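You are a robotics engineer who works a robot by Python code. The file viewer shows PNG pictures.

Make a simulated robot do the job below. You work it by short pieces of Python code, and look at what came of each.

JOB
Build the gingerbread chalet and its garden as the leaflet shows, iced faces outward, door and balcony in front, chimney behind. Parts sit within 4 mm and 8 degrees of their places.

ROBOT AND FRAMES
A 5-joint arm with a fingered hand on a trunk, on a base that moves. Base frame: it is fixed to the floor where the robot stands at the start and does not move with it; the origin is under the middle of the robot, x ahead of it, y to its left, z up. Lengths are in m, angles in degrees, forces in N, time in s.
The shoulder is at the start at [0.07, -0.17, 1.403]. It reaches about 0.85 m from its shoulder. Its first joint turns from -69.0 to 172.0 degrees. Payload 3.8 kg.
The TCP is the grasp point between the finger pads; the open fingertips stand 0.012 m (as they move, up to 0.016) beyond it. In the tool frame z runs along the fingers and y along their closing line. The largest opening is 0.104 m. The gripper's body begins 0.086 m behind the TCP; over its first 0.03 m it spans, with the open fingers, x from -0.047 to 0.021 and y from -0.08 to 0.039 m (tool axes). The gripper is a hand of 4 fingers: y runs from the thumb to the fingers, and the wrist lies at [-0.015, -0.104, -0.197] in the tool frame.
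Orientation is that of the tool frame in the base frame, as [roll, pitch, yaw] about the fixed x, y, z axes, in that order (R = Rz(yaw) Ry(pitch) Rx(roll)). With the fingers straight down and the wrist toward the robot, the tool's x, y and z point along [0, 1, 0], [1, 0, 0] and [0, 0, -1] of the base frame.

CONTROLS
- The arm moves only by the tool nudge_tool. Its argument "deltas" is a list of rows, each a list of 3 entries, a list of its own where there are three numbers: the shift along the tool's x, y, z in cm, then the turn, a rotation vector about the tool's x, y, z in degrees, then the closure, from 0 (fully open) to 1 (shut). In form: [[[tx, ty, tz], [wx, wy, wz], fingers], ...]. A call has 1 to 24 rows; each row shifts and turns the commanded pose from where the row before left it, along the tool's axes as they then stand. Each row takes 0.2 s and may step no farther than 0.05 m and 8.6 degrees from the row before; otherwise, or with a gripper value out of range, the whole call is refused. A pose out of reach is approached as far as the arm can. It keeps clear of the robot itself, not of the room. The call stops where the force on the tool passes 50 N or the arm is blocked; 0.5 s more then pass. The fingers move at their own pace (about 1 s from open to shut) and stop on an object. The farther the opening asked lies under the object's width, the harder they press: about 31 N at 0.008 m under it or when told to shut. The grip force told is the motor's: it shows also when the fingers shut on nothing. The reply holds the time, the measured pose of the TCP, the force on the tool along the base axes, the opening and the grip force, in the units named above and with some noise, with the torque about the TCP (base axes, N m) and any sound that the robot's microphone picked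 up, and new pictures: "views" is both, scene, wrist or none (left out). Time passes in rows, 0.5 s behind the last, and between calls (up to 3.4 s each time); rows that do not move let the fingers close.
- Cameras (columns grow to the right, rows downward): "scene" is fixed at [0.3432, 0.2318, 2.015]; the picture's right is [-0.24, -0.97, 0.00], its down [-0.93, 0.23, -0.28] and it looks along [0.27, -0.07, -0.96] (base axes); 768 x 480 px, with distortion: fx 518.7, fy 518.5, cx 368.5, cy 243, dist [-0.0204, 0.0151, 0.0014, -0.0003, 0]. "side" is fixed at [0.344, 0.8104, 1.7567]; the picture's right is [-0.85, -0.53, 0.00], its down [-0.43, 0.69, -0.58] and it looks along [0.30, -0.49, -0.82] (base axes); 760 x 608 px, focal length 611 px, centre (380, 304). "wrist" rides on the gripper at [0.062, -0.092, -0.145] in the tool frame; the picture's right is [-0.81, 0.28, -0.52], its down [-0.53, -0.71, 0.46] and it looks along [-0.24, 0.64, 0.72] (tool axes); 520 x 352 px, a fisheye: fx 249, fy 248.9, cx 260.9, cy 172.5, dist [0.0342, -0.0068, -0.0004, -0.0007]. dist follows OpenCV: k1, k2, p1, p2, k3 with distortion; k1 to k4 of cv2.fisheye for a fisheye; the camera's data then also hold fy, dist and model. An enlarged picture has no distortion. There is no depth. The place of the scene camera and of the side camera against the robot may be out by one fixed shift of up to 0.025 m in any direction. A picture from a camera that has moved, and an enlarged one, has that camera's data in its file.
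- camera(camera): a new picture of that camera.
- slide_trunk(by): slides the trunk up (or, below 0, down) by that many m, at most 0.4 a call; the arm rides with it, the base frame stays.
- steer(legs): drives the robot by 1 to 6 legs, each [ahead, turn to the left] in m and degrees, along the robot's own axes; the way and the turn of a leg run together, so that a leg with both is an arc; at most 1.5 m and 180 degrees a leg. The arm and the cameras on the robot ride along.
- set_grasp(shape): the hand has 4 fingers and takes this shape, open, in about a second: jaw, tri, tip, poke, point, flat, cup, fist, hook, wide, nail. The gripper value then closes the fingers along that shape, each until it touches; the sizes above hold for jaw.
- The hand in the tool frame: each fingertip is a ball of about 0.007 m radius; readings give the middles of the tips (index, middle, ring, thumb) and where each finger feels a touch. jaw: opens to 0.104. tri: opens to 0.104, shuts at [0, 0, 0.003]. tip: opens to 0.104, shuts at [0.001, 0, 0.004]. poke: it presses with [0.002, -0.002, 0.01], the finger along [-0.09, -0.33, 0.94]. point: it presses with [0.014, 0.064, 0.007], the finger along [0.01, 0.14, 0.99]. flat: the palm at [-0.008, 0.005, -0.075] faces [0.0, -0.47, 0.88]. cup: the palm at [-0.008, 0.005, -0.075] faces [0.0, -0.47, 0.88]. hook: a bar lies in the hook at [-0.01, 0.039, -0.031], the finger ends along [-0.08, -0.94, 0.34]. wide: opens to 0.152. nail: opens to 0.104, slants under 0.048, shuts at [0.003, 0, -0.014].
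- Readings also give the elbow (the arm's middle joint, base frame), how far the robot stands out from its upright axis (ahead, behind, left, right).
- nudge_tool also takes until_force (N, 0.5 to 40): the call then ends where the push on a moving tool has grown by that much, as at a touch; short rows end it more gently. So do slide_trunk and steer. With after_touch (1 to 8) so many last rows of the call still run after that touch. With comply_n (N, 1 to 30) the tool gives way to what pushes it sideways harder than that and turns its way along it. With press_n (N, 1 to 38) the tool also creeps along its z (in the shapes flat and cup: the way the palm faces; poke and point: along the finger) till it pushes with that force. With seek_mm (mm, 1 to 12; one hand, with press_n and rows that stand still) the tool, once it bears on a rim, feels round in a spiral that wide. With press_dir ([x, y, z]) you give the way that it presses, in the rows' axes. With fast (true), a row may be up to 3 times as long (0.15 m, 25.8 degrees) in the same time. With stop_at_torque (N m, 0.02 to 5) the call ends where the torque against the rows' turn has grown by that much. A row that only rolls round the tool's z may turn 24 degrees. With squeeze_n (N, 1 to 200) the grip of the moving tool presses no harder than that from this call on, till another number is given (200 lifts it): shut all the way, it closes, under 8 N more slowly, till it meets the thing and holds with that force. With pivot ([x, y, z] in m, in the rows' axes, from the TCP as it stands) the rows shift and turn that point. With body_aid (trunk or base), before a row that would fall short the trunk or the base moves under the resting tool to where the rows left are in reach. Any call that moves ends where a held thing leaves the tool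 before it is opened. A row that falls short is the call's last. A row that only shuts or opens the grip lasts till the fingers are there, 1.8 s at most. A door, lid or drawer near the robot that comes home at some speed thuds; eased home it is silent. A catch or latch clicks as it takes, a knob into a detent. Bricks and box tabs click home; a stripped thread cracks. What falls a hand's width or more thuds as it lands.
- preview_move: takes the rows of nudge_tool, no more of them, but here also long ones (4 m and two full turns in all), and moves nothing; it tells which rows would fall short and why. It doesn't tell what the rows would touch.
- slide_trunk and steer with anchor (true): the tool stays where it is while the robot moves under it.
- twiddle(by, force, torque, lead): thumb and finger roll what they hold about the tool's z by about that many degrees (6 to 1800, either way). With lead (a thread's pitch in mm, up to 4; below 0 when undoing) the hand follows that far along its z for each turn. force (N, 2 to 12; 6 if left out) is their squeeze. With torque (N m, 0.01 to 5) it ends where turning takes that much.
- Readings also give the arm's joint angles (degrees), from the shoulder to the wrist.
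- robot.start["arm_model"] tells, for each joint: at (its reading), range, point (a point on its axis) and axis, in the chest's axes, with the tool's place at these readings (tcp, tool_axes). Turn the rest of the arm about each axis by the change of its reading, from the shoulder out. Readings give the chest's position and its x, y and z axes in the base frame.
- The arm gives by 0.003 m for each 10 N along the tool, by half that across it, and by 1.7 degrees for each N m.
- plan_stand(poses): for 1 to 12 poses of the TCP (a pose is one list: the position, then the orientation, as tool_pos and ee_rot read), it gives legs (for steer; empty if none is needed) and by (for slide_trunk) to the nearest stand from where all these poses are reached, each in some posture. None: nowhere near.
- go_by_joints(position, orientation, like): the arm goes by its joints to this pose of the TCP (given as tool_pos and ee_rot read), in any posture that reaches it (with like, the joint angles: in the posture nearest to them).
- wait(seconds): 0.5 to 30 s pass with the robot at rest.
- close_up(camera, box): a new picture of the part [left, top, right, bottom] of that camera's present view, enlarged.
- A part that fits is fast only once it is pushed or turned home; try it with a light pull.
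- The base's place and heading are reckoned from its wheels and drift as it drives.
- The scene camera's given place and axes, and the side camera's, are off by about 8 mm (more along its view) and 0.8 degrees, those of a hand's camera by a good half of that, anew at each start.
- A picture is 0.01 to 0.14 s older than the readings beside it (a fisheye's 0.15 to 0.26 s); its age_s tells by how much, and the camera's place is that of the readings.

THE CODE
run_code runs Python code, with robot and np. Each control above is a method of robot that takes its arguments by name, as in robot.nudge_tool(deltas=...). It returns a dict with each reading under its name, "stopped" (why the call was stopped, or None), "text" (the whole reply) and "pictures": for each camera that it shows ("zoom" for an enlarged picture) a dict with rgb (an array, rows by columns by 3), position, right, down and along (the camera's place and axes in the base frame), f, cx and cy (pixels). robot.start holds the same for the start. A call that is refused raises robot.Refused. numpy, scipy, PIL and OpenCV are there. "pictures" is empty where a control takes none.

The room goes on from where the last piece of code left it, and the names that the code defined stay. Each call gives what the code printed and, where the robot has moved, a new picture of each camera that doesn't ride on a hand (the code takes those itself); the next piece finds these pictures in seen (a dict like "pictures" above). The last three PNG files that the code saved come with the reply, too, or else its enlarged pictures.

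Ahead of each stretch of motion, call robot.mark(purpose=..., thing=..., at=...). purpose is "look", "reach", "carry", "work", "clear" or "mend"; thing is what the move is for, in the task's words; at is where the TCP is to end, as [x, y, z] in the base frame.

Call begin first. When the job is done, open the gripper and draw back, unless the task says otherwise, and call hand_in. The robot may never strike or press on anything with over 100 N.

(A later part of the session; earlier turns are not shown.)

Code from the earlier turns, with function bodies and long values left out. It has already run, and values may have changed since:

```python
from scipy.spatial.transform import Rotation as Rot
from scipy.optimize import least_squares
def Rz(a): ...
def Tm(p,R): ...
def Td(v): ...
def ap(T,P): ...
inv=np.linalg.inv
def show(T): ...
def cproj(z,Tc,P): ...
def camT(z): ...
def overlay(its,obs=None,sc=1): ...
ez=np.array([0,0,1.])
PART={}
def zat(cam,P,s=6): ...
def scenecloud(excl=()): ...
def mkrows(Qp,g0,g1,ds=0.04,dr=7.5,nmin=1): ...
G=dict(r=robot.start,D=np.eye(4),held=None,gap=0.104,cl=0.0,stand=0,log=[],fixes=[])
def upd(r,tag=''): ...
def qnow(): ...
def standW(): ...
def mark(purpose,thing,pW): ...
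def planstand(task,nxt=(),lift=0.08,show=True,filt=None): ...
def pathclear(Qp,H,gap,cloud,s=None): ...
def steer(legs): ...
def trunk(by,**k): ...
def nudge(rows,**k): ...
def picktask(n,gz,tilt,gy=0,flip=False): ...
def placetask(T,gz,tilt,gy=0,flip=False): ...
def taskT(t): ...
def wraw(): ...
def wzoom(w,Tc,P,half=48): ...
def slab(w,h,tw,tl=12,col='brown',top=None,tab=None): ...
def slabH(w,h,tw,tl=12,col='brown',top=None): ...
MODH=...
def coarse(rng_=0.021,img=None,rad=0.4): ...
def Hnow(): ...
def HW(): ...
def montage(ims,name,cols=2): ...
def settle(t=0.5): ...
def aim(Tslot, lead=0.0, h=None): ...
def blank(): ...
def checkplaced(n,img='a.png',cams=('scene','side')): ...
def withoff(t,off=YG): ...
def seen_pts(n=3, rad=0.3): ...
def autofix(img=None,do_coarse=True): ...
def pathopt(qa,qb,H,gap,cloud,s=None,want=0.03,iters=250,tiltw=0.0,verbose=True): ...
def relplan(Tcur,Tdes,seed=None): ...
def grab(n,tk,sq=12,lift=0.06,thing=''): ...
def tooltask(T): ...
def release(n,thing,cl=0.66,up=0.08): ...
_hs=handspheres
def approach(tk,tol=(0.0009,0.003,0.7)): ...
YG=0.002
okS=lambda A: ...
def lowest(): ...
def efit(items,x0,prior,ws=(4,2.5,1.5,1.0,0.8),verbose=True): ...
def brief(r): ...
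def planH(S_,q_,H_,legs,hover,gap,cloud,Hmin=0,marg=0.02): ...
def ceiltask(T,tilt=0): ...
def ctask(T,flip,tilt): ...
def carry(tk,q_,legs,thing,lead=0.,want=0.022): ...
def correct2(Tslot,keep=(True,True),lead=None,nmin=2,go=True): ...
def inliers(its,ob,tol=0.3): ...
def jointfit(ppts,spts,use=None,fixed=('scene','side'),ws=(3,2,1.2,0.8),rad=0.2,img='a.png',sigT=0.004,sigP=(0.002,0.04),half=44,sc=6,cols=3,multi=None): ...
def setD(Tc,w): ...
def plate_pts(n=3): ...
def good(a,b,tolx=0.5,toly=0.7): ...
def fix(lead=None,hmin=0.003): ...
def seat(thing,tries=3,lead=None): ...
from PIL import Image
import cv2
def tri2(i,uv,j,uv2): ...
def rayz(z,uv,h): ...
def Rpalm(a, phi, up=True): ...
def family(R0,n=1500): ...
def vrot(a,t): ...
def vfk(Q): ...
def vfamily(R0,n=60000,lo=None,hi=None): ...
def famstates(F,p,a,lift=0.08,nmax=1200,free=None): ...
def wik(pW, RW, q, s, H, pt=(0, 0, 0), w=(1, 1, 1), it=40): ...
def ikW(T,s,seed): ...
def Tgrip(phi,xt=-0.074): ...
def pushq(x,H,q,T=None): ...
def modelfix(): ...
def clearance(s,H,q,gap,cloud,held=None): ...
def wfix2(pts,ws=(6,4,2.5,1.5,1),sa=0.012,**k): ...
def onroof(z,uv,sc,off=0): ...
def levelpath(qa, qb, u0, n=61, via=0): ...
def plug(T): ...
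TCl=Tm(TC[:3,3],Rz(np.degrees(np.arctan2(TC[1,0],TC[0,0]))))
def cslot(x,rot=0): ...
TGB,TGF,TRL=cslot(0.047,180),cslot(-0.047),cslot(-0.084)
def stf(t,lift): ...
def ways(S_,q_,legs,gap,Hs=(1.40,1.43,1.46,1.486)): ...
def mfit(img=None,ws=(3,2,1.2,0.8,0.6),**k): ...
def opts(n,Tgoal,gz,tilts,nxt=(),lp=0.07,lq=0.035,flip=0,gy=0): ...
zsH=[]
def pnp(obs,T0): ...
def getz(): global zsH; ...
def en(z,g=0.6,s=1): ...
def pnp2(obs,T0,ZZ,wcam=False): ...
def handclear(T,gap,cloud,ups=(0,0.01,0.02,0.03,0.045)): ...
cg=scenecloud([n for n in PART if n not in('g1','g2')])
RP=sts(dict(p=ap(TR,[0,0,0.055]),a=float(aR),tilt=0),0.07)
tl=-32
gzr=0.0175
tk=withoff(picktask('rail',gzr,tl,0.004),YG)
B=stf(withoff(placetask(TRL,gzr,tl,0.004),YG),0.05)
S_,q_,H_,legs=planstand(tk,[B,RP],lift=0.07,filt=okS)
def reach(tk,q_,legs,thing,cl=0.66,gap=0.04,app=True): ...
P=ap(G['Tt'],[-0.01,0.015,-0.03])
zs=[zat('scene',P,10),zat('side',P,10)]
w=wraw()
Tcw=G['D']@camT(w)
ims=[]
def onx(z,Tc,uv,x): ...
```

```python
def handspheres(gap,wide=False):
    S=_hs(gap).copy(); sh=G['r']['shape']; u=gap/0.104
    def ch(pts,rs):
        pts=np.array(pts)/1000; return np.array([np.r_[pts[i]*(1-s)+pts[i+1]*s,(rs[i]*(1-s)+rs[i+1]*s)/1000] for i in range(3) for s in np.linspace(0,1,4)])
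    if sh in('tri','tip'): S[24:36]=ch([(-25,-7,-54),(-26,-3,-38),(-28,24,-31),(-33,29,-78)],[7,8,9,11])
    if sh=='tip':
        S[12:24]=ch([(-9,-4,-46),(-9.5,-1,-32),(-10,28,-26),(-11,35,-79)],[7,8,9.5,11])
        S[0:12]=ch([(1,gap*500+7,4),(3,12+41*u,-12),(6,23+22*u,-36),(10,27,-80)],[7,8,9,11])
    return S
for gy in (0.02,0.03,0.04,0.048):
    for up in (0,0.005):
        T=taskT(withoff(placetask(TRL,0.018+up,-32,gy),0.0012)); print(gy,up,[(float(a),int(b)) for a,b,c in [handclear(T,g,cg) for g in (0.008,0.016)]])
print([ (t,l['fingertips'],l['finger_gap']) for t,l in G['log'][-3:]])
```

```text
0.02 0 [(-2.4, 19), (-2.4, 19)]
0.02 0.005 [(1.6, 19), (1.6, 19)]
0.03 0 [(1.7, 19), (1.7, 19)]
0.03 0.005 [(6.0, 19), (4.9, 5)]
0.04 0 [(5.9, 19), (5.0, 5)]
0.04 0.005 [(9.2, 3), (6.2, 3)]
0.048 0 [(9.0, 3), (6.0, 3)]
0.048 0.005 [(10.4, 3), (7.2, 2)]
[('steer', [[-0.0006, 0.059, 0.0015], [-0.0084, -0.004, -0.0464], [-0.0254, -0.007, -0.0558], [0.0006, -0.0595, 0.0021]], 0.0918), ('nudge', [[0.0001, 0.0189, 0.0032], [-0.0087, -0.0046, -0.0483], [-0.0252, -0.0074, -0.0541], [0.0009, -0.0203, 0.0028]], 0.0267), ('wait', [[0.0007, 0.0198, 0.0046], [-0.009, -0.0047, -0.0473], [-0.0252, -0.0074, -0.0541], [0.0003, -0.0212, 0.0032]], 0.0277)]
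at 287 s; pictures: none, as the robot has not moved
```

```python
gyr=0.04; tk=withoff(picktask('rail',0.018,-32,gyr),0.0012); tk['p']=tk['p']+0*ez
q1,dz=relplan(G['Tt'],taskT(tk)); print(q1,dz, clearance(standW(),HW()+dz,q1,0.028,scenecloud(('rail',))))
mark('reach','balcony rail',tk['p'])
approach(tk); settle(); autofix(None,False); approach(tk)
ok=grab('rail',tk,sq=15,lift=0.03,thing='balcony rail'); print(ok); settle()
G['Tg0']=G['held'][1].copy(); Tslot=TRL; WP=[np.array([0,0.05,0.0]),np.array([0,0.0,0.0]),np.array([0,-0.045,0.0])]
jointfit(WP,seen_pts(2),fixed=('side',),ws=(4,2.5,1.5,1),img='a.png',rad=0.35); print(G['inl'],show(inv(PART['rail']['T'])@G['Tp']))
```

```text
[ -20.6401   42.6218  110.2753 -111.8381   74.2831] -0.12740701693483703 (np.float64(0.008649759933631714), 'hand-table')
  off across 1.9 along -36.3 up 94.0 mm, turn 0.10
 t 288.0  F [0.3, 0.7, 0.2] gap 0.028 grip 0.0 q [ -20.7   42.7  110.5 -112.    74.3] H 1.485  
 t 288.5  F [0.1, 0.17, 0.44] gap 0.028 grip 0.0 q [ -20.7   42.7  110.4 -111.9   74.3] H 1.485  
  wfix n 916 med 0.11 x [ 0.1 -1.1  0.5] [-0.02 -0.08  0.01] sd [0.09 0.09 0.1 ]
  off across -0.6 along 0.0 up 127.6 mm, turn 0.06
 t 296.9  F [-0.2, 0.1, -0.1] gap 0.028 grip 0.0 q [ -20.7   42.5  110.2 -111.6   74.3] H 1.357  
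 t 298.8  F [0.22, 0.14, -0.03] gap 0.0059 grip 14.9 q [ -20.8   42.5  110.2 -111.6   74.4] H 1.357 [2.4, None, None, -3.6] 
  tips [[0.0012, 0.0064, 0.0035], [-0.0096, -0.0043, -0.0521], [-0.0247, -0.0074, -0.0598], [0.0004, -0.0093, 0.0021]]
 t 299.9  F [0.1, -0.4, -1.0] gap 0.0055 grip 15.1 q [ -20.8   42.6  110.5 -111.9   74.3] H 1.387 [3.8, None, None, -3.9] 
True
 t 300.4  F [0.13, 0.14, 0.02] gap 0.0055 grip 15.3 q [ -20.8   42.7  110.5 -112.    74.3] H 1.387 [3.8, None, None, -4.1] 
  edges wrH:305 0.10 siH:9 0.10 wr:1101 0.08
  inl 0.53 dtool [-0.5  0.   0.3] dgrip [-4.7  7.1  2.3] [2.4 1.6 0.9] sd [0.24 0.44 0.28] [0.14 0.24 0.13]
  in tool p [-19.6  -5.3  30.8] mm rpy [-145.49   -0.89   88.39]
0.5261682242990654 p [-5.3  6.8 33.1] mm rpy [2.56 1.61 0.98]
at 300 s; pictures: scene, side, a.png
```

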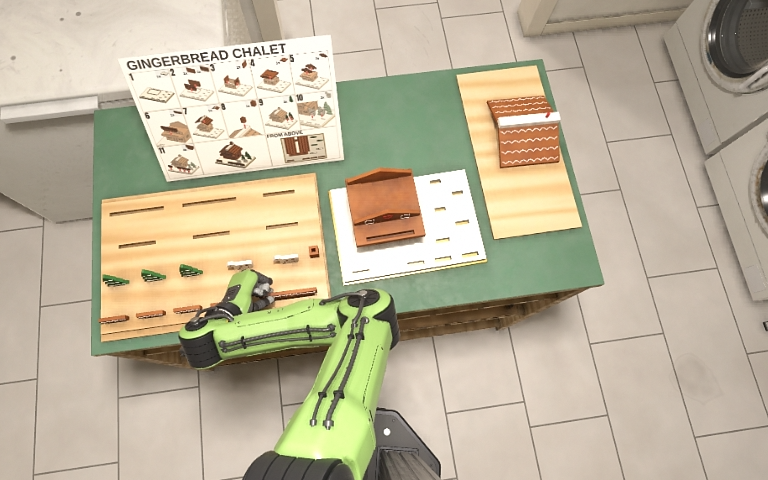

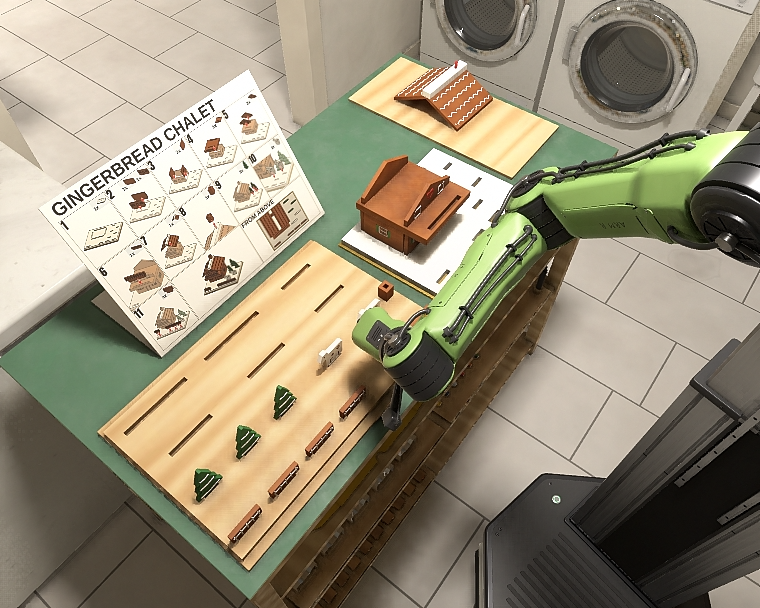

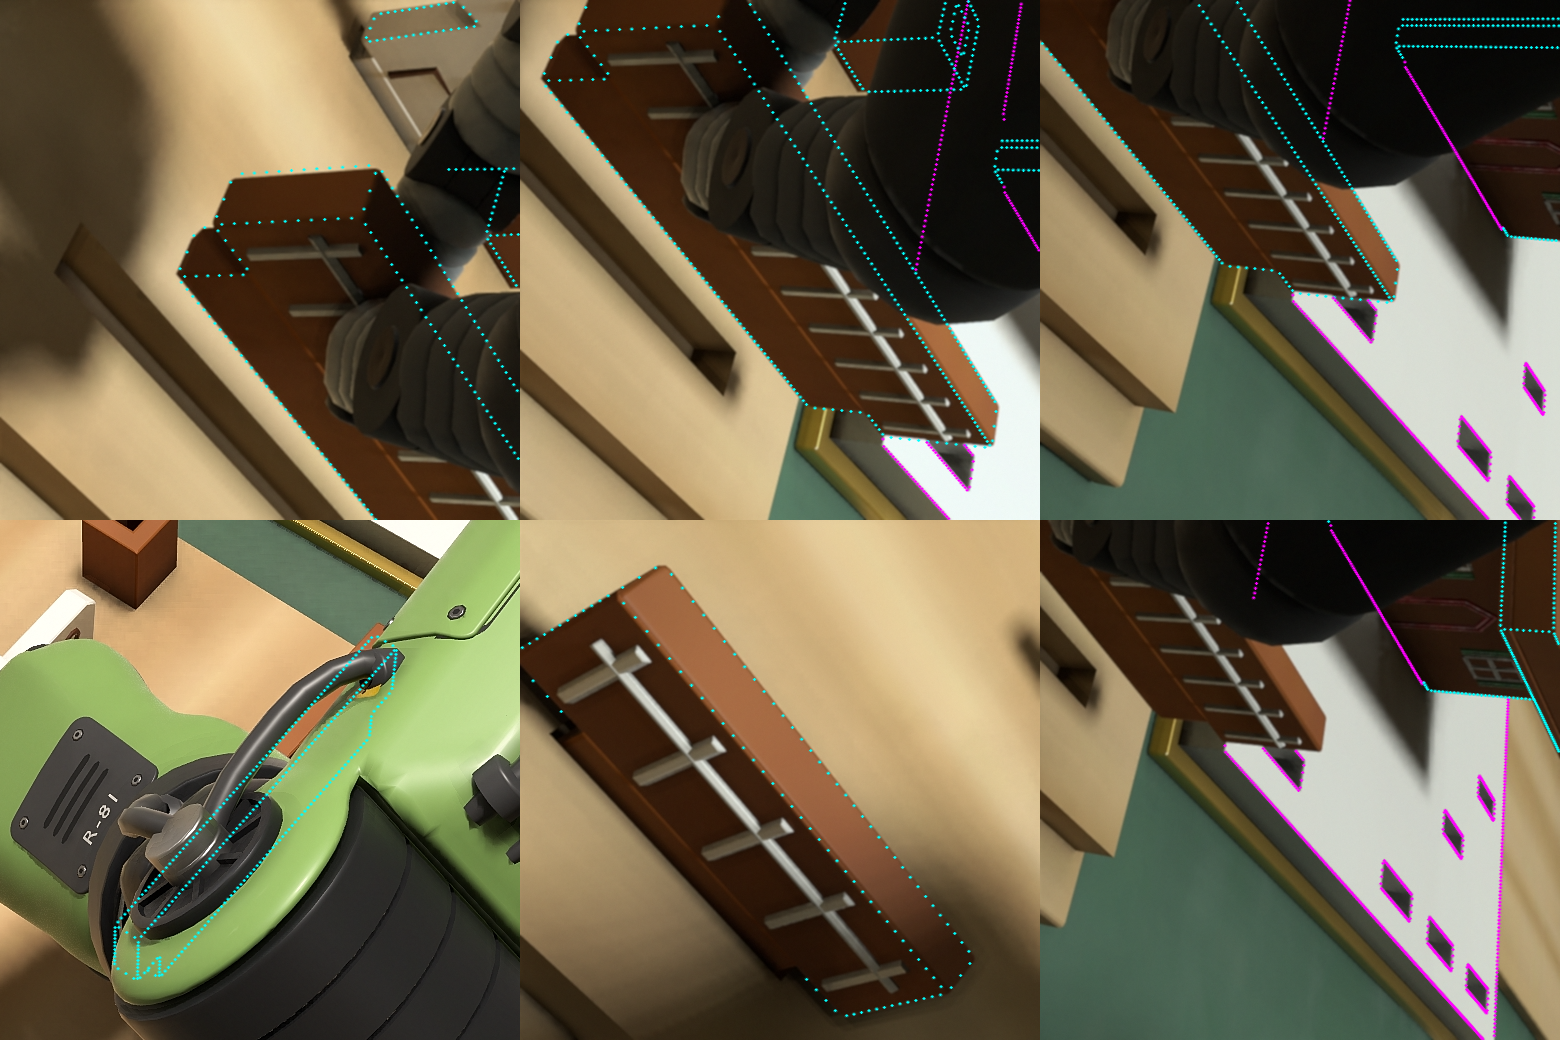

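```python
getz(); zsc=zat('scene',ap(G['Tt']@G['Tg0'],[0,-0.02,0.005]),12); Image.fromarray(en(zsc,0.7)).save('a.png')
print([np.round(F*1000,1).tolist() for F in MODH['rail'].F][0],[np.round(F*1000,1).tolist() for F in MODH['fence'].F][0],[np.round(F*1000,1).tolist() for F in MODH['tree'].F][0],[np.round(F*1000,1).tolist() for F in MODH['cow'].F][0])
Image.fromarray(np.hstack([en(zsH[0][0],0.6),en(zsH[2][0],0.6)])).resize((1560,780),Image.LANCZOS).save('b.png')
```

```text
[('wrist', (520, 520, 3)), ('wrist', (520, 520, 3)), ('wrist', (520, 520, 3)), ('side', (608, 760, 3)), ('wrist', (520, 520, 3)), ('wrist', (520, 520, 3))]
[[-3.8, -59.8, 0.2], [-3.8, -49.8, 0.2], [-3.8, -49.8, -10.8], [-3.8, 49.8, -10.8], [-3.8, 49.8, 0.2], [-3.8, 59.8, 0.2], [-3.8, 59.8, 19.8], [-3.8, -59.8, 19.8]] [[-3.8, -27.8, 0.2], [-3.8, -17.8, 0.2], [-3.8, -17.8, -11.8], [-3.8, 17.8, -11.8], [-3.8, 17.8, 0.2], [-3.8, 27.8, 0.2], [-3.8, 27.8, 21.8], [-3.8, -27.8, 21.8]] [[-3.8, -23.5, 0.2], [-3.8, -11.8, 0.2], [-3.8, -11.8, -11.8], [-3.8, 11.8, -11.8], [-3.8, 11.8, 0.2], [-3.8, 23.5, 0.2], [-3.8, 14.0, 22.0], [-3.8, 18.5, 22.0], [-3.8, 10.0, 42.0], [-3.8, 13.5, 42.0], [-3.8, 1.2, 70.0], [-3.8, -1.2, 70.0], [-3.8, -13.5, 42.0], [-3.8, -10.0, 42.0], [-3.8, -18.5, 22.0], [-3.8, -14.0, 22.0]] [[-3.8, -19.0, 0.2], [-3.8, -14.8, 0.2], [-3.8, -14.8, -11.8], [-3.8, 14.8, -11.8], [-3.8, 14.8, 0.2], [-3.8, 19.0, 0.2], [-3.8, 19.5, 25.0], [-3.8, 27.5, 23.0], [-3.8, 31.0, 28.0], [-3.8, 26.0, 42.0], [-3.8, 16.5, 42.0], [-3.8, 12.0, 33.0], [-3.8, -18.5, 33.0], [-3.8, -21.5, 29.5]]
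at 300 s; pictures: a.png, b.png
```

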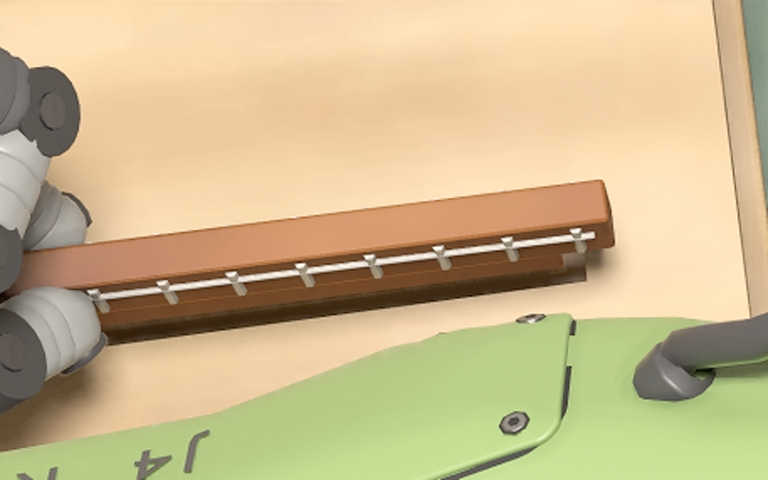

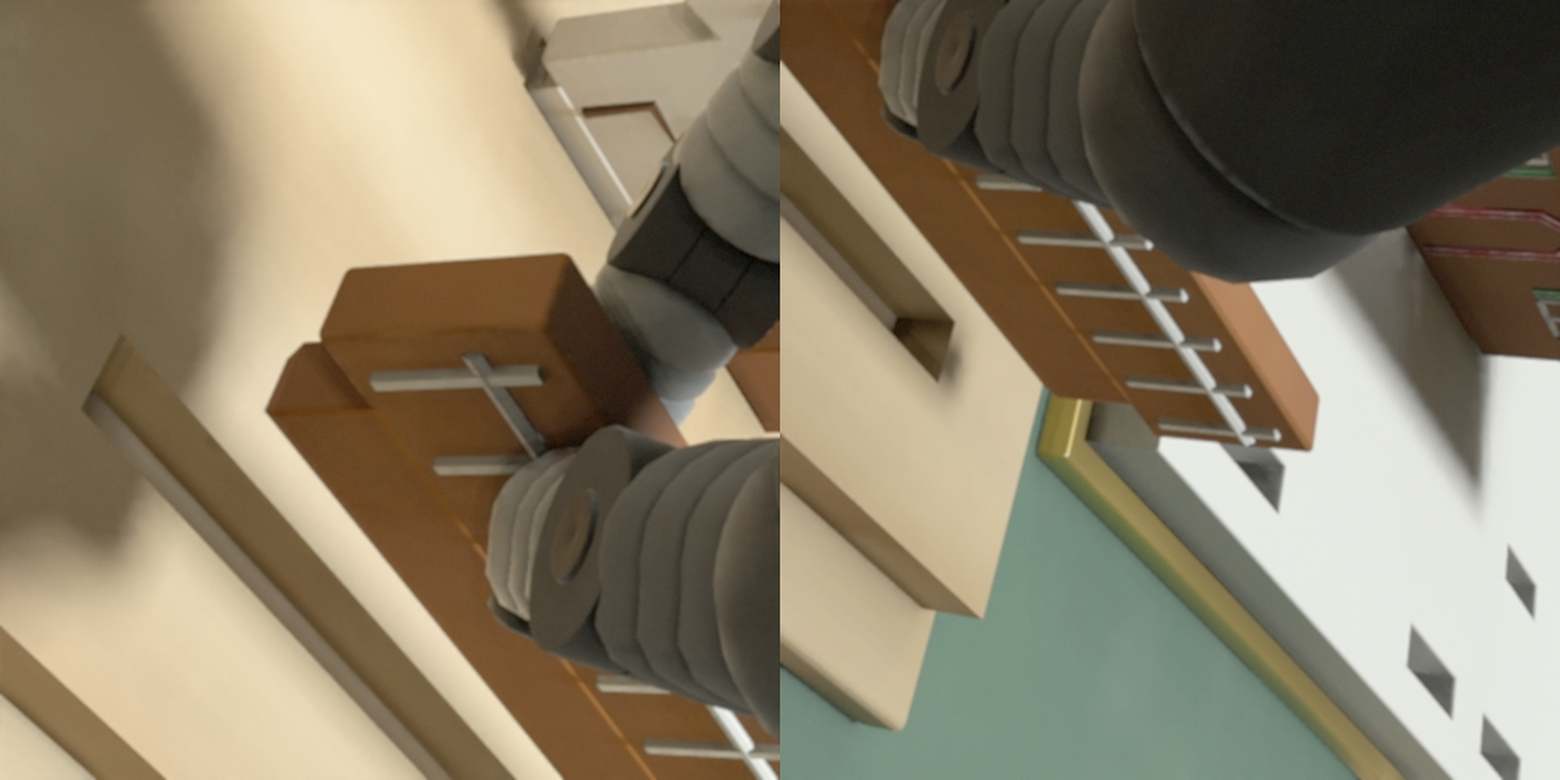

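```python
ZZ=[zsH[0],zsH[2],(zsc,camT(zsc))]
def railobs(w,h,tw,tl):
    f=lambda u,v,o=0:((u-o)/1.5,v/1.5)
    return [(0,(-4,w,h),f(543,325)),(0,(4,w,h),f(567,253)),(0,(4,w,0),f(347,268)),(0,(-4,w,0),f(319,337)),(0,(-4,tw,-tl),f(267,410)),(0,(-4,tw,0),f(372,407)),
    (1,(-4,-tw,-tl),f(1050,396,780)),(1,(-4,-tw,0),f(1135,404,780)),(1,(-4,-w,0),f(1162,437,780)),(1,(-4,-w,h),f(1312,450,780)),(1,(4,-w,h),f(1320,397,780)),
    (2,(4,-w,h),(604,179)),(2,(-4,-w,h),(611,220)),(2,(-4,-w,0),(615,246)),(2,(-4,-tw,-tl),(563,269))]
T0_=G['Tt']@G['Tg0']
def f(x):
    o=[]
    for i,P,uv in railobs(*x[6:]):
        z,Tc=ZZ[i]; X=ap(T0_@Td(x[:6]),np.array([P])/1000); o.append((cproj(z,Tc,X)[0]-uv)/z['f']*np.linalg.norm(X-Tc[:3,3])*1000/0.25)
    return np.r_[np.concatenate(o),x[:3]/0.002,x[3:6]/0.1,(x[6]-60)/0.3,(x[8]-50)/0.3]
s=least_squares(f,np.r_[np.zeros(6),60,20,50,11]); print(s.fun.round(1),s.x[:3]*1000,np.degrees(s.x[3:6]),s.x[6:])
```

```text
[-1.   0.8  0.3 -1.5  1.8 -1.9  0.   0.3 -1.5  1.2  0.9  1.2  1.2 -0.2 -0.7  0.1 -1.4  0.5 -0.1  2.8  0.2 -2.2 -0.2 -1.8 -1.6  0.8  0.6  0.4  0.7 -0.9 -0.4  0.5 -0.9  0.2  0.1 -0.   0.1  0.2] [-0.8753  0.9925 -1.8153] [ 1.3252  0.7179 -0.1383] [60.0431 20.884  50.0585 11.7552]
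at 300 s; pictures: none, as the robot has not moved
```

```python
Tgs=inv(G['Tt'])@T0_@Td(s.x[:6]); best=[]
for h,tl in [(21,12),(21.5,12),(22,12)]:
    G['held']=(slabH(120,h,100,tl),Tgs); jointfit(WP,seen_pts(2),ws=(2,1.2,0.8),img=None,rad=0.35,multi=False); best.append((G['inl'],h,G['held'])); print(h,show(inv(PART['rail']['T'])@G['Tp']))
_,h,G['held']=max(best,key=lambda a:a[0]); MODH['rail']=G['held'][0]; G['Tg0']=G['held'][1].copy(); blank(); print(h)
tkp=tooltask(Tslot@inv(G['held'][1])); S_,q_,H_,legs=planstand(tkp,[RP],lift=0.065,filt=okS); cloud=scenecloud(); print(legs); ways(S_,q_,legs,0.008,Hs=(1.45,1.486,))
print(handclear(taskT(tkp),0.008,cg),handclear(taskT(tkp),0.016,cg))
```

```text
edges wrH:297 0.04 scH:169 0.03 siH:9 0.06 wr:1065 0.08
  inl 0.63 dtool [ 0.2 -0.  -0.2] dgrip [ 0.  -0.2 -0.1] [-0.1  0.1 -0.2] sd [0.07 0.23 0.13] [0.1  0.13 0.08]
  in tool p [-22.7  -1.4  37.8] mm rpy [-146.7    -0.93   89.86]
21 p [-1.3  0.4 28.6] mm rpy [ 1.32  0.91 -0.31]
  edges wrH:307 0.06 scH:169 0.09 siH:9 0.04 wr:1062 0.09
  inl 0.64 dtool [-0.2  0.   0.2] dgrip [ 0.3 -0.6 -0.7] [-0.1 -0.4 -0.3] sd [0.08 0.24 0.13] [0.11 0.13 0.08]
  in tool p [-22.7  -1.1  38.4] mm rpy [-146.73   -0.55   90.17]
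21.5 p [-1.1  0.1 28.3] mm rpy [ 1.32  0.42 -0.36]
  edges wrH:314 0.09 scH:169 0.12 siH:8 0.04 wr:1076 0.10
  inl 0.54 dtool [-0.2  0.1  0.2] dgrip [ 0.7 -1.  -1.2] [-0.1 -0.9 -0.3] sd [0.08 0.25 0.14] [0.11 0.14 0.09]
  in tool p [-22.7  -0.8  39.1] mm rpy [-146.77   -0.14   90.5 ]
22 p [-1.  -0.2 27.9] mm rpy [ 1.31 -0.12 -0.39]
21.5
total 18.5
   [ 0.113  0.371 39.027] q [-32.  56. 113. -85.  61.] H 1.42 C 1.0 G 0.80 d 0.41 a -4 [[0.075, -32.5]]
   [ 0.119 -0.019 76.   ] q [-56.  57.  30.  15. 129.] H 1.41 C 5.1 G 1.61 d 0.36 a -8 [[0.0, 66.82], [-0.3943, -29.85]]
[[0.075, -32.5]]
1.45 drive first (np.float64(0.045), 'part-ceil', 0.408) (np.float64(0.017), 'part-ceil') | arm first (np.float64(0.046), 'part-cow2') (np.float64(0.001), 'part-g2', 0.408)
1.486 drive first (np.float64(0.062), 'part-ceil', 0.408) (np.float64(0.031), 'part-g2') | arm first (np.float64(0.082), 'part-cow2') (np.float64(0.014), 'part-g2', 0.408)
(np.float64(7.9), np.int64(19), np.str_('g2')) (np.float64(6.3), np.int64(3), np.str_('g2'))
at 300 s; pictures: z.png
```

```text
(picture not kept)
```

```python
G['held']=best[0][2]; MODH['rail']=G['held'][0]; G['Tg0']=G['held'][1].copy()
mark('carry','balcony rail',tkp['p']); trunk(1.486-Hnow())
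def carry(tk,q_,legs,thing,lead=0.,want=0.022):
    mark('carry',thing,tk['p']); cloud=scenecloud()
    if legs: steer(legs); coarse()
    jointfit(WP,seen_pts(3),fixed=(),ws=(3,2,1.2,0.8),img=None,rad=0.35,sigP=(0.0012,0.04))
    q1,dz=relplan(G['Tt'],aim(Tslot,lead)@inv(G['held'][1]),q_); print('  q1',q1,'dz',dz)
    Qp=pathopt(qnow(),q1,HW(),0.008,cloud,want=want); assert pathclear(Qp,HW(),0.008,cloud)[0]>0.01
    r=nudge(mkrows(Qp,1,G['cl'])); assert not r['stopped']; return dz
dz=carry(tkp,q_,legs,'balcony rail',lead=1.5); settle()
SP=[ap(TCl,[-0.084,0.045,0.015]),ap(TCl,[-0.084,-0.04,0.015])]; WP=[np.array([0,0.05,0.0]),np.array([0,-0.04,0.0])]
E,a,b=mfit('a.png',ws=(4,2.5,1.5,1,0.7))
```

```text
t 302.1  F [-0.6, 0.0, -1.3] gap 0.0055 grip 14.8 q [ -20.8   42.7  110.7 -112.1   74.3] H 1.486 [2.0, None, None, -4.1] 
 t 304.2  F [0.1, -0.1, -0.3] gap 0.0055 grip 15.1 q [ -20.7   42.7  110.7 -112.3   74.5] H 1.485 [2.5, None, None, -4.1] 
 stand [ 0.1107  0.3695 39.0885]
  coarse 2.0 1.0 0.0 score 20.9 next 18.7 n 838
  edges wrH:265 0.02 wr:946 0.09
  inl 0.67 dtool [ 1.  -0.5 -0.6] dgrip [ 1.9 -0.7 -2.1] [1.4 1.5 1.2] sd [0.31 0.55 0.34] [0.15 0.29 0.14]
  in tool p [-22.1   0.4  39.9] mm rpy [-145.22   -1.52   88.03]
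  q1 [-33.1221  58.6909 116.6716 -88.4556  65.5689] dz -0.08411947390364305
  path via [0. 0. 0. 0. 0. 0. 0. 0. 0. 0.] pen 0.000 (np.float64(0.037), 'part-g2')
 t 305.7  F [0.0, 0.2, -0.7] gap 0.0048 grip 14.9 q [-33.3  58.8 116.6 -88.4  65.8] H 1.485 [2.7, None, None, -4.6] 
 t 306.2  F [0.08, 0.43, -0.34] gap 0.0048 grip 15.2 q [-33.3  58.7 116.6 -88.4  65.9] H 1.485 [3.0, None, None, -4.1] 
  edges wrH:158 0.11 scH:182 0.11 siH:45 0.34 wr:770 0.08
  inl 0.64 dtool [-0.7 -0.7 -1.7] dgrip [-3.   2.1  2.2] [-0.7 -2.7 -2. ] sd [0.09 0.16 0.24] [0.15 0.15 0.08]
  in tool p [-21.7  -2.5  36.8] mm rpy [-145.97   -0.4    91.22]
  ERR  p [-3.2  1.8 83.9] mm rpy [ 0.58 -3.32 -2.23] | tab ends [-0.62 51.86 72.46] [ -4.44 -48.06  71.45]
at 306 s; pictures: scene, side, a.png
```

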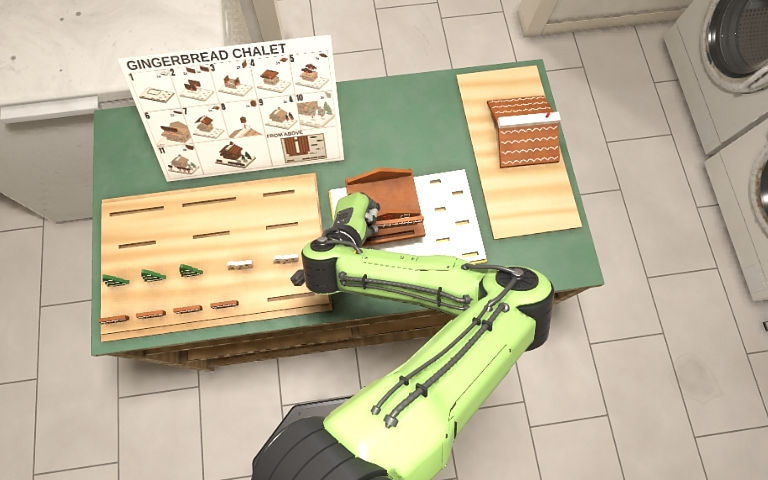

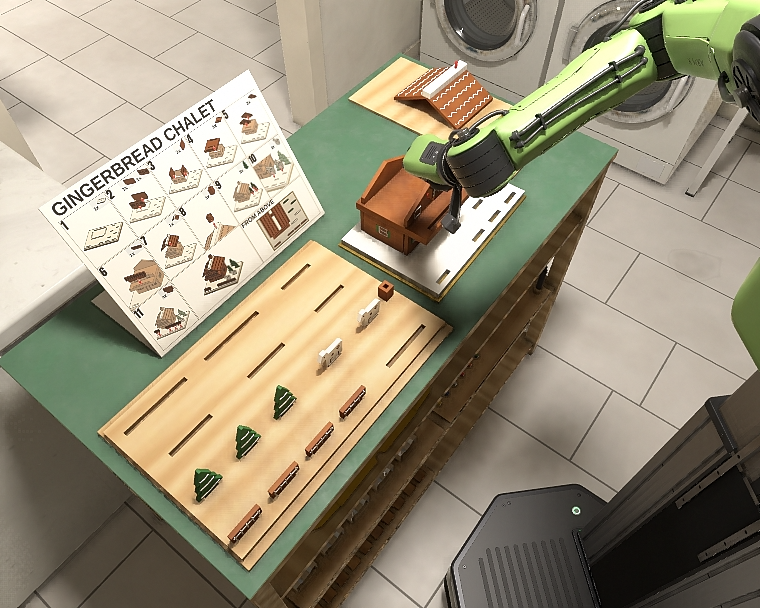

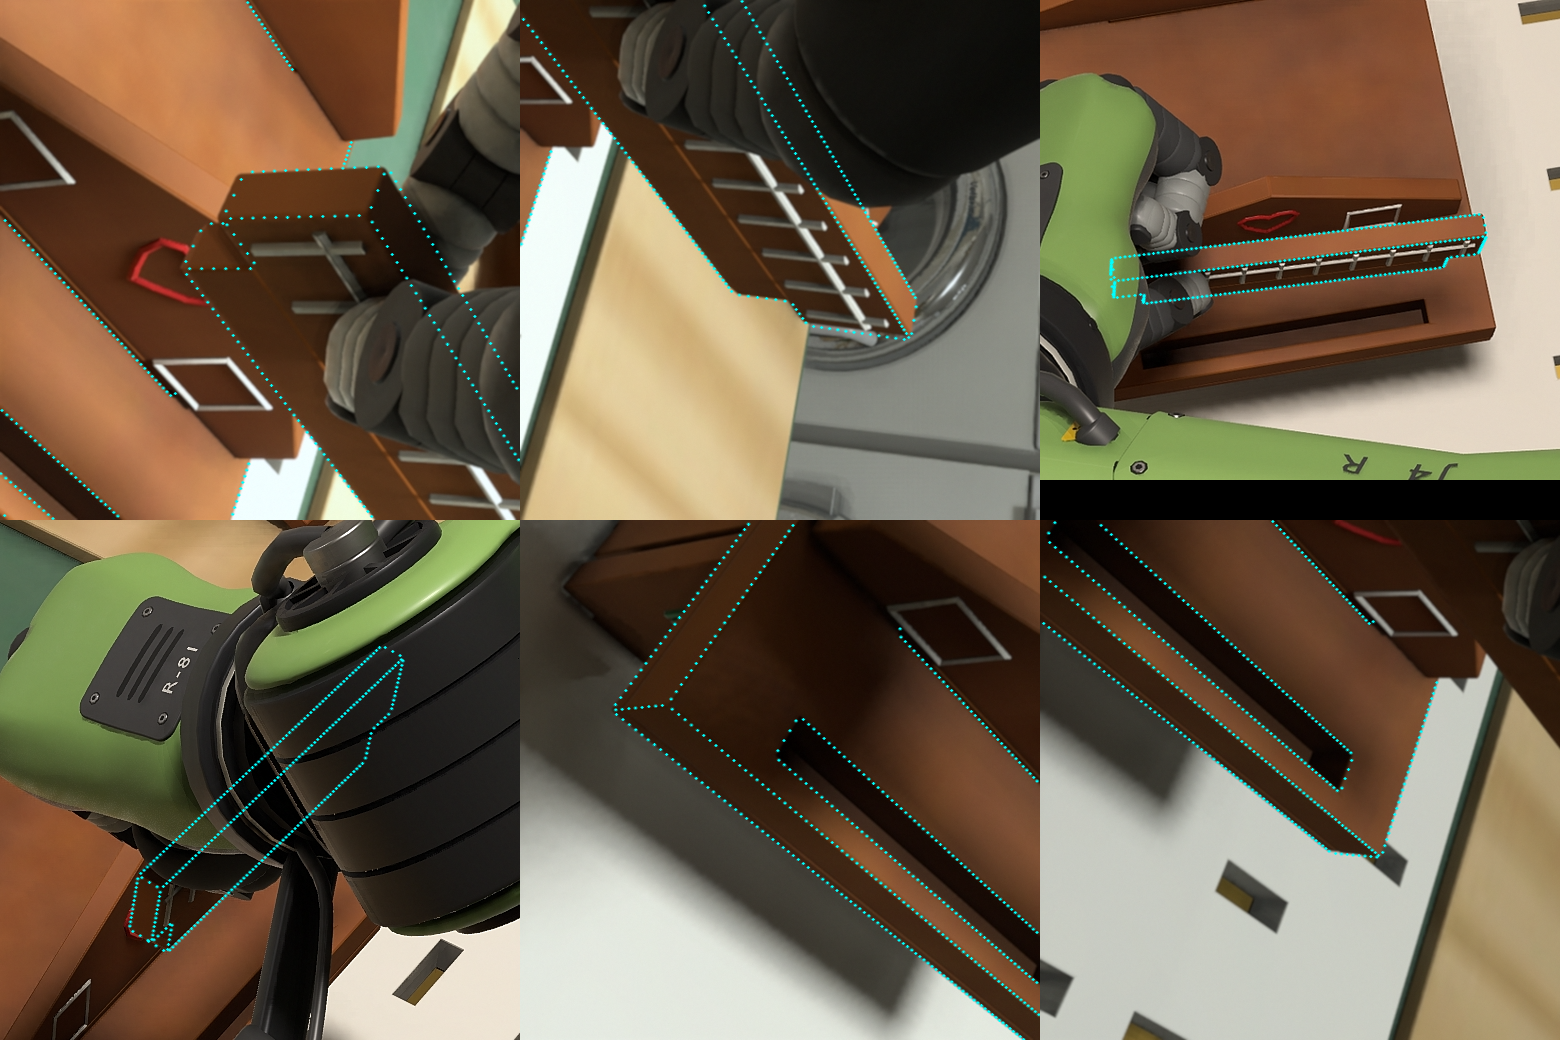

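```python
G['Tg0']=G['held'][1].copy(); dz=correct2(Tslot,lead=-2.0,go=False); print(dz,handclear(aim(Tslot,-2.0)@inv(G['held'][1]),0.008,cg,ups=(0.003,0.01,0.02,0.03,0.05)))
assert dz<-0.05
dz=correct2(Tslot,lead=-2.0,nmin=3); trunk(dz+0.012+0.008); settle()
E,a,b=mfit('a.png',ws=(3,2,1.2,0.8,0.6))
```

```text
-0.0765942830891937 (np.float64(7.6), np.int64(5), np.str_('g2'))
 t 307.1  F [-0.1, -0.4, -0.3] gap 0.0048 grip 15.3 q [-30.1  55.7 114.1 -88.2  57.8] H 1.485 [2.9, None, None, -3.9] 
 t 308.4  F [0.0, -0.1, -0.5] gap 0.0048 grip 14.7 q [-30.4  55.8 114.1 -88.   58. ] H 1.428 [3.4, None, None, -4.5] 
 t 308.9  F [-0.07, 0.36, -0.03] gap 0.0048 grip 14.6 q [-30.3  55.8 114.  -88.   57.9] H 1.428 [2.7, None, None, -3.9] 
  edges wrH:183 0.11 scH:184 0.23 siH:29 0.12 wr:804 0.12
  inl 0.71 dtool [ 1.2 -0.2 -0.9] dgrip [-0.5  1.4  1.3] [0.3 0.7 1.3] sd [0.09 0.15 0.16] [0.14 0.16 0.09]
  in tool p [-21.3  -3.   35. ] mm rpy [-145.68   -0.25   89.74]
  ERR  p [-0.4  1.2 21.2] mm rpy [-2.01  0.35  0.9 ] | tab ends [-1.23 50.73  7.44] [  0.37 -49.19  10.95]
at 309 s; pictures: scene, side, a.png
```

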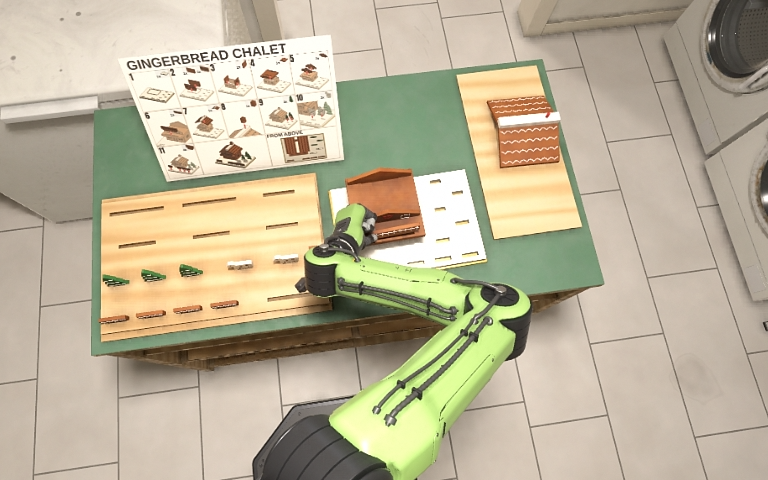

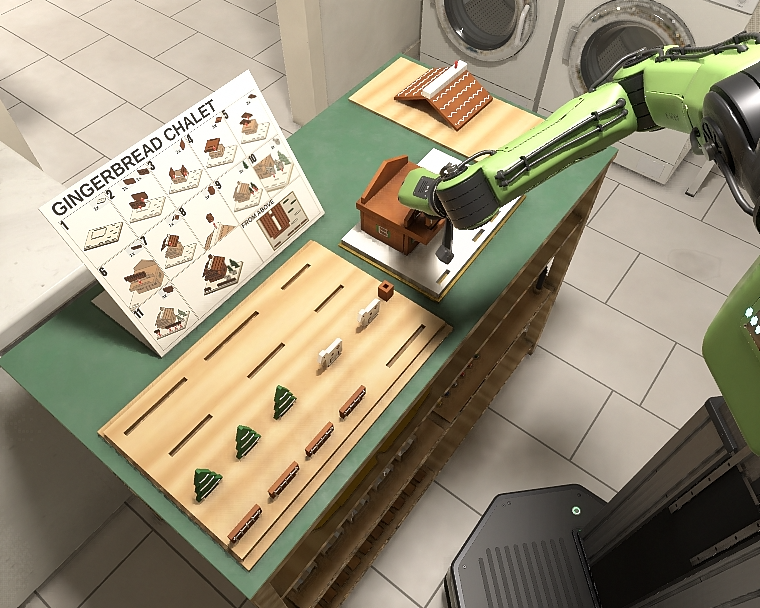

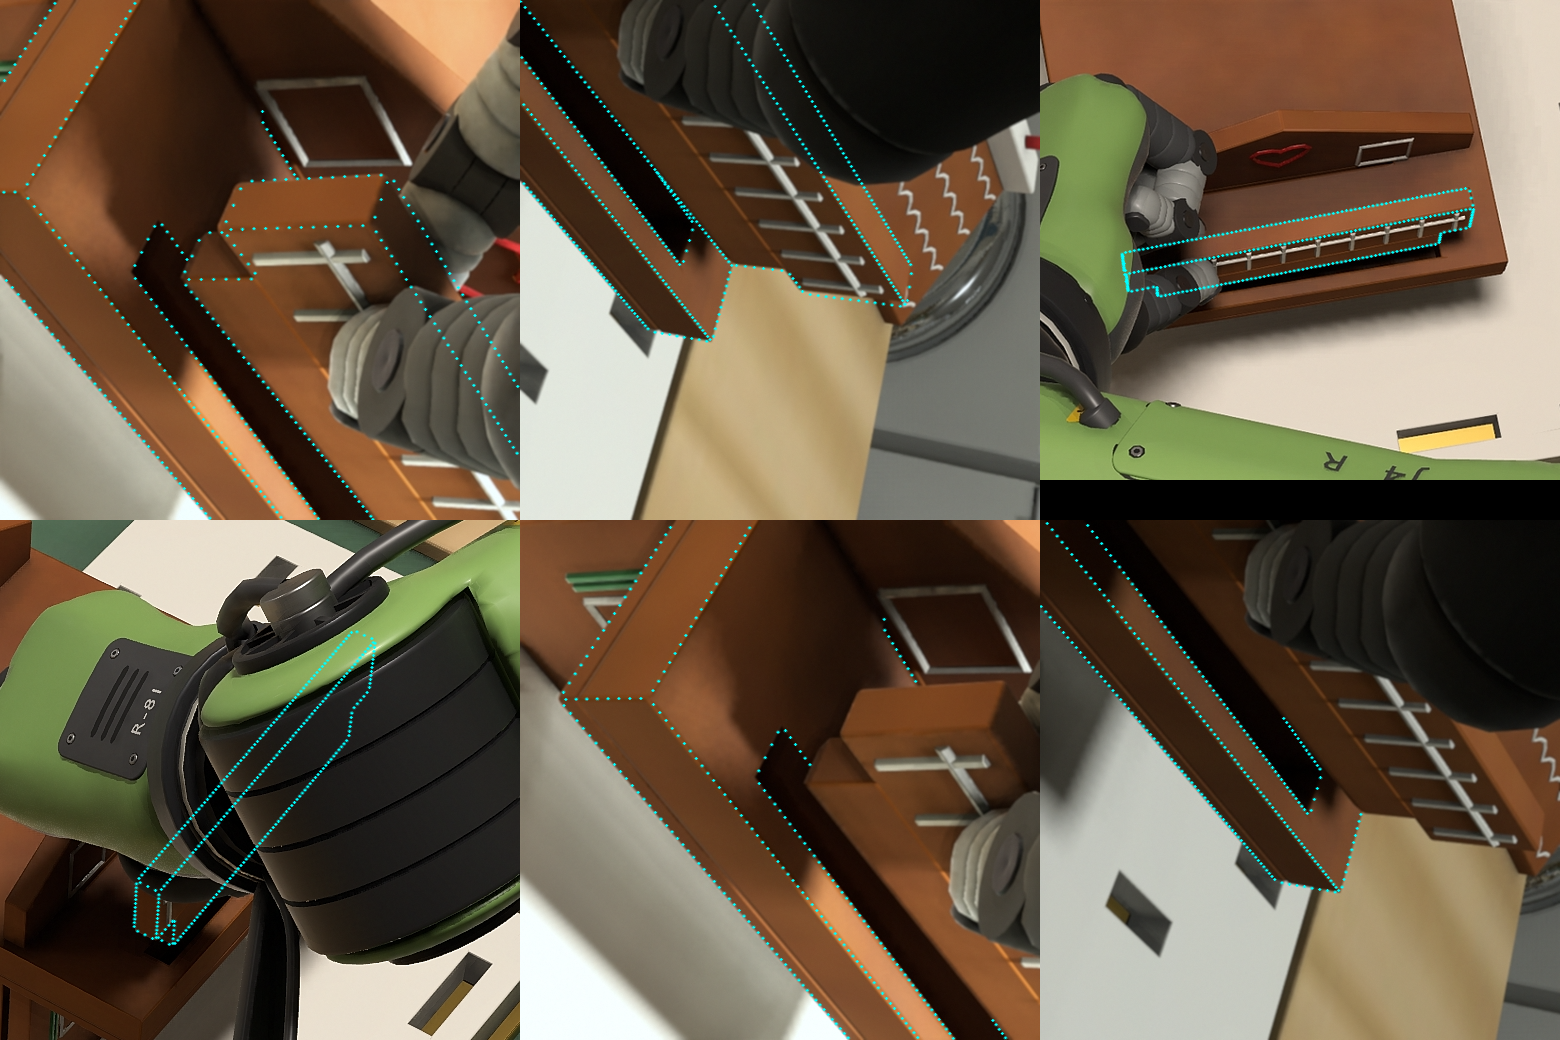

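```python
def seat2(thing,tries=3,lead=None,leave=0.0,tolx=0.5,toly=0.75,first=None):
    for k in range(tries+1):
        E,a,b=first if (k==0 and first is not None) else mfit()
        if G['inl']<0.5: print('poor fit'); return False
        G['Tg0']=G['held'][1].copy(); e=Rot.from_matrix(E[:3,:3]).as_euler('xyz',degrees=True)
        if good(a,b,tolx,toly) and abs(e[1])<3.2:
            mark('carry',thing,G['Tt'][:3,3]-E[2,3]*ez); H0=Hnow(); r=trunk(-(E[2,3]-leave),until_force=2.5); print('  sank %.1f of %.1f'%((H0-Hnow())*1000,E[2,3]*1000))
            E,a,b=mfit(multi=False); return E[2,3]<leave+0.0025
        if k==tries: return False
        fix(lead); settle()
ok=seat2('balcony rail',lead=-2.0,leave=0.0015,first=(E,a,b)); print(ok); montage(overlay(G['its'])[:3],'a.png',3)
```

```text
 t 309.7  F [0.6, 0.3, 0.1] gap 0.0048 grip 14.7 q [-29.9  55.5 113.6 -88.2  57.8] H 1.428 [3.0, None, None, -3.9] 
 t 310.2  F [0.15, 0.1, -0.08] gap 0.0048 grip 15.4 q [-29.8  55.5 113.6 -88.2  57.8] H 1.428 [3.6, None, None, -3.5] 
  edges wrH:192 0.11 scH:186 0.21 siH:25 0.10 wr:795 0.12
  inl 0.72 dtool [-0.2 -0.6  0.6] dgrip [-0.   0.1  0. ] [0.1 0.  0.1] sd [0.09 0.15 0.15] [0.14 0.16 0.09]
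  in tool p [-21.2  -3.   34.9] mm rpy [-145.57   -0.22   89.67]
  ERR  p [ 0.4  0.7 20.4] mm rpy [-1.92  0.37  0.42] | tab ends [-0.01 50.28  6.69] [  0.74 -49.66  10.04]
 t 311.9  F [0.1, -0.2, -1.3] gap 0.0044 grip 14.8 q [-29.8  55.4 113.4 -87.9  57.8] H 1.409 [2.9, None, None, -4.4] 
  sank 19.0 of 20.4
  edges wrH:76 0.08 scH:130 0.18 siH:12 0.06 wr:638 0.12
  inl 0.68 dtool [0.1 1.2 1.5] dgrip [-1.9  0.7  0.1] [-0.1  0.  -1.6] sd [0.18 0.17 0.19] [0.16 0.48 0.11]
  in tool p [-20.6  -4.9  34.4] mm rpy [-145.73   -1.16   90.96]
  ERR  p [-1.4  1.5  3. ] mm rpy [-1.93  0.97 -1.1 ] | tab ends [ -0.64  51.11 -10.64] [ -2.49 -48.82  -7.26]
True
at 312 s; pictures: scene, side, z.png, a.png
```

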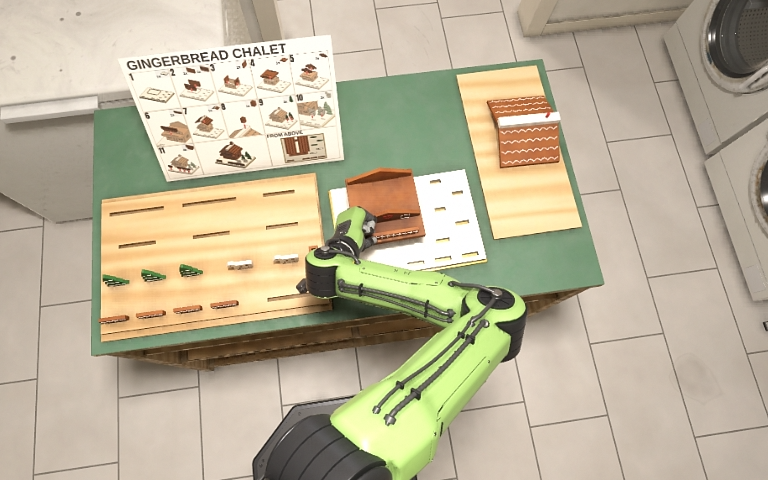

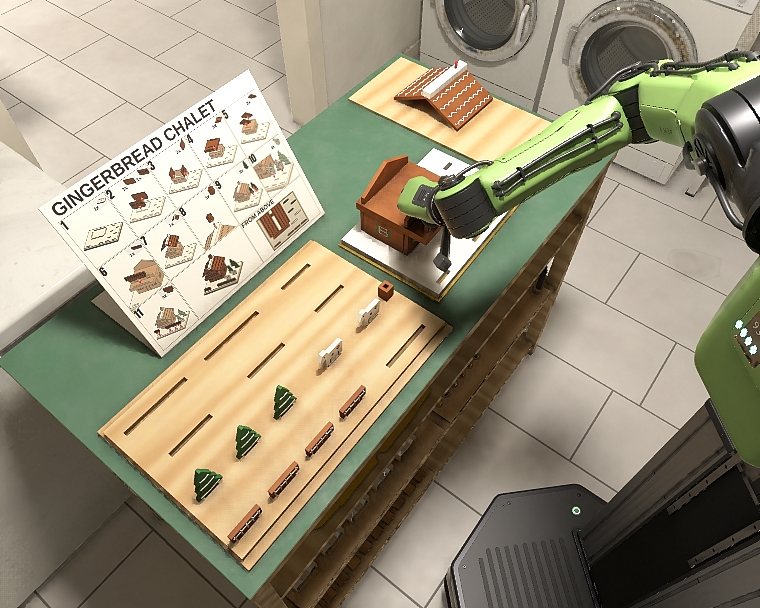

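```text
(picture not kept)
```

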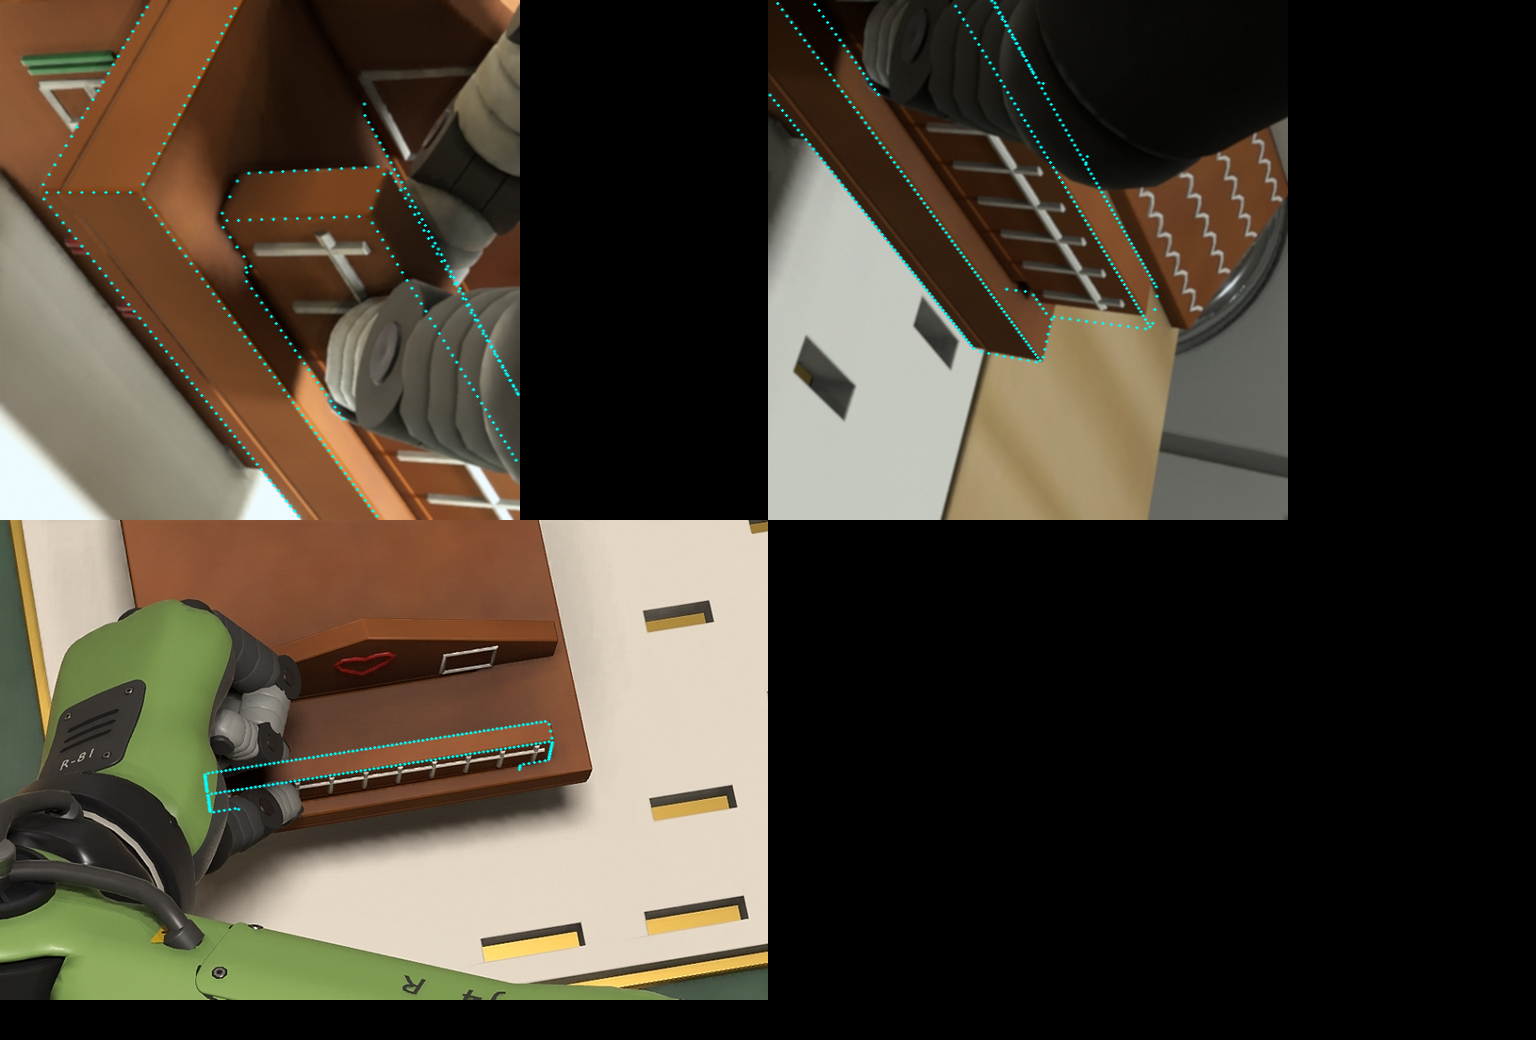

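```python
release('rail','balcony rail',cl=0.83,up=0.07); PART['rail']['M']=slab(120,21,100); trunk(1.486-Hnow()); checkplaced('rail',None); checkplaced('g2',None)
ctr=ap(TCl,[-0.04,0,0.03]); zs=[zat(c,ctr,6) for c in('scene','side')]
montage(overlay([(z,camT(z),PART[n]['M'],PART[n]['T'],[]) for z in zs for n in('rail',)]),'a.png')
w=wraw(); Image.fromarray(en(wzoom(w,G['D']@camT(w),ap(TRL,[0,0,0]),60),0.7)).save('b.png')
```

```text
t 313.4  F [0.12, 0.05, 0.21] gap 0.0173 grip 0.1 q [-29.8  55.3 113.4 -87.9  57.7] H 1.409  
 t 314.8  F [0.1, 0.6, -0.4] gap 0.0173 grip 0.0 q [-29.7  55.4 113.6 -88.3  57.7] H 1.486  
  edges sc:118 0.05 si:76 0.07
  PLACED rail p [-0.7  1.   0.8] mm rpy [-0.24  0.16 -0.48] sd [0.35 0.23 0.82] [0.66 0.66 0.2 ]
  edges sc:120 0.09 si:92 0.11
  PLACED g2 p [-0.2  1.3  1.2] mm rpy [-0.34 -0.43 -0.16] sd [0.34 0.25 0.95] [0.61 0.23 0.17]
at 315 s; pictures: scene, side, a.png, b.png
```

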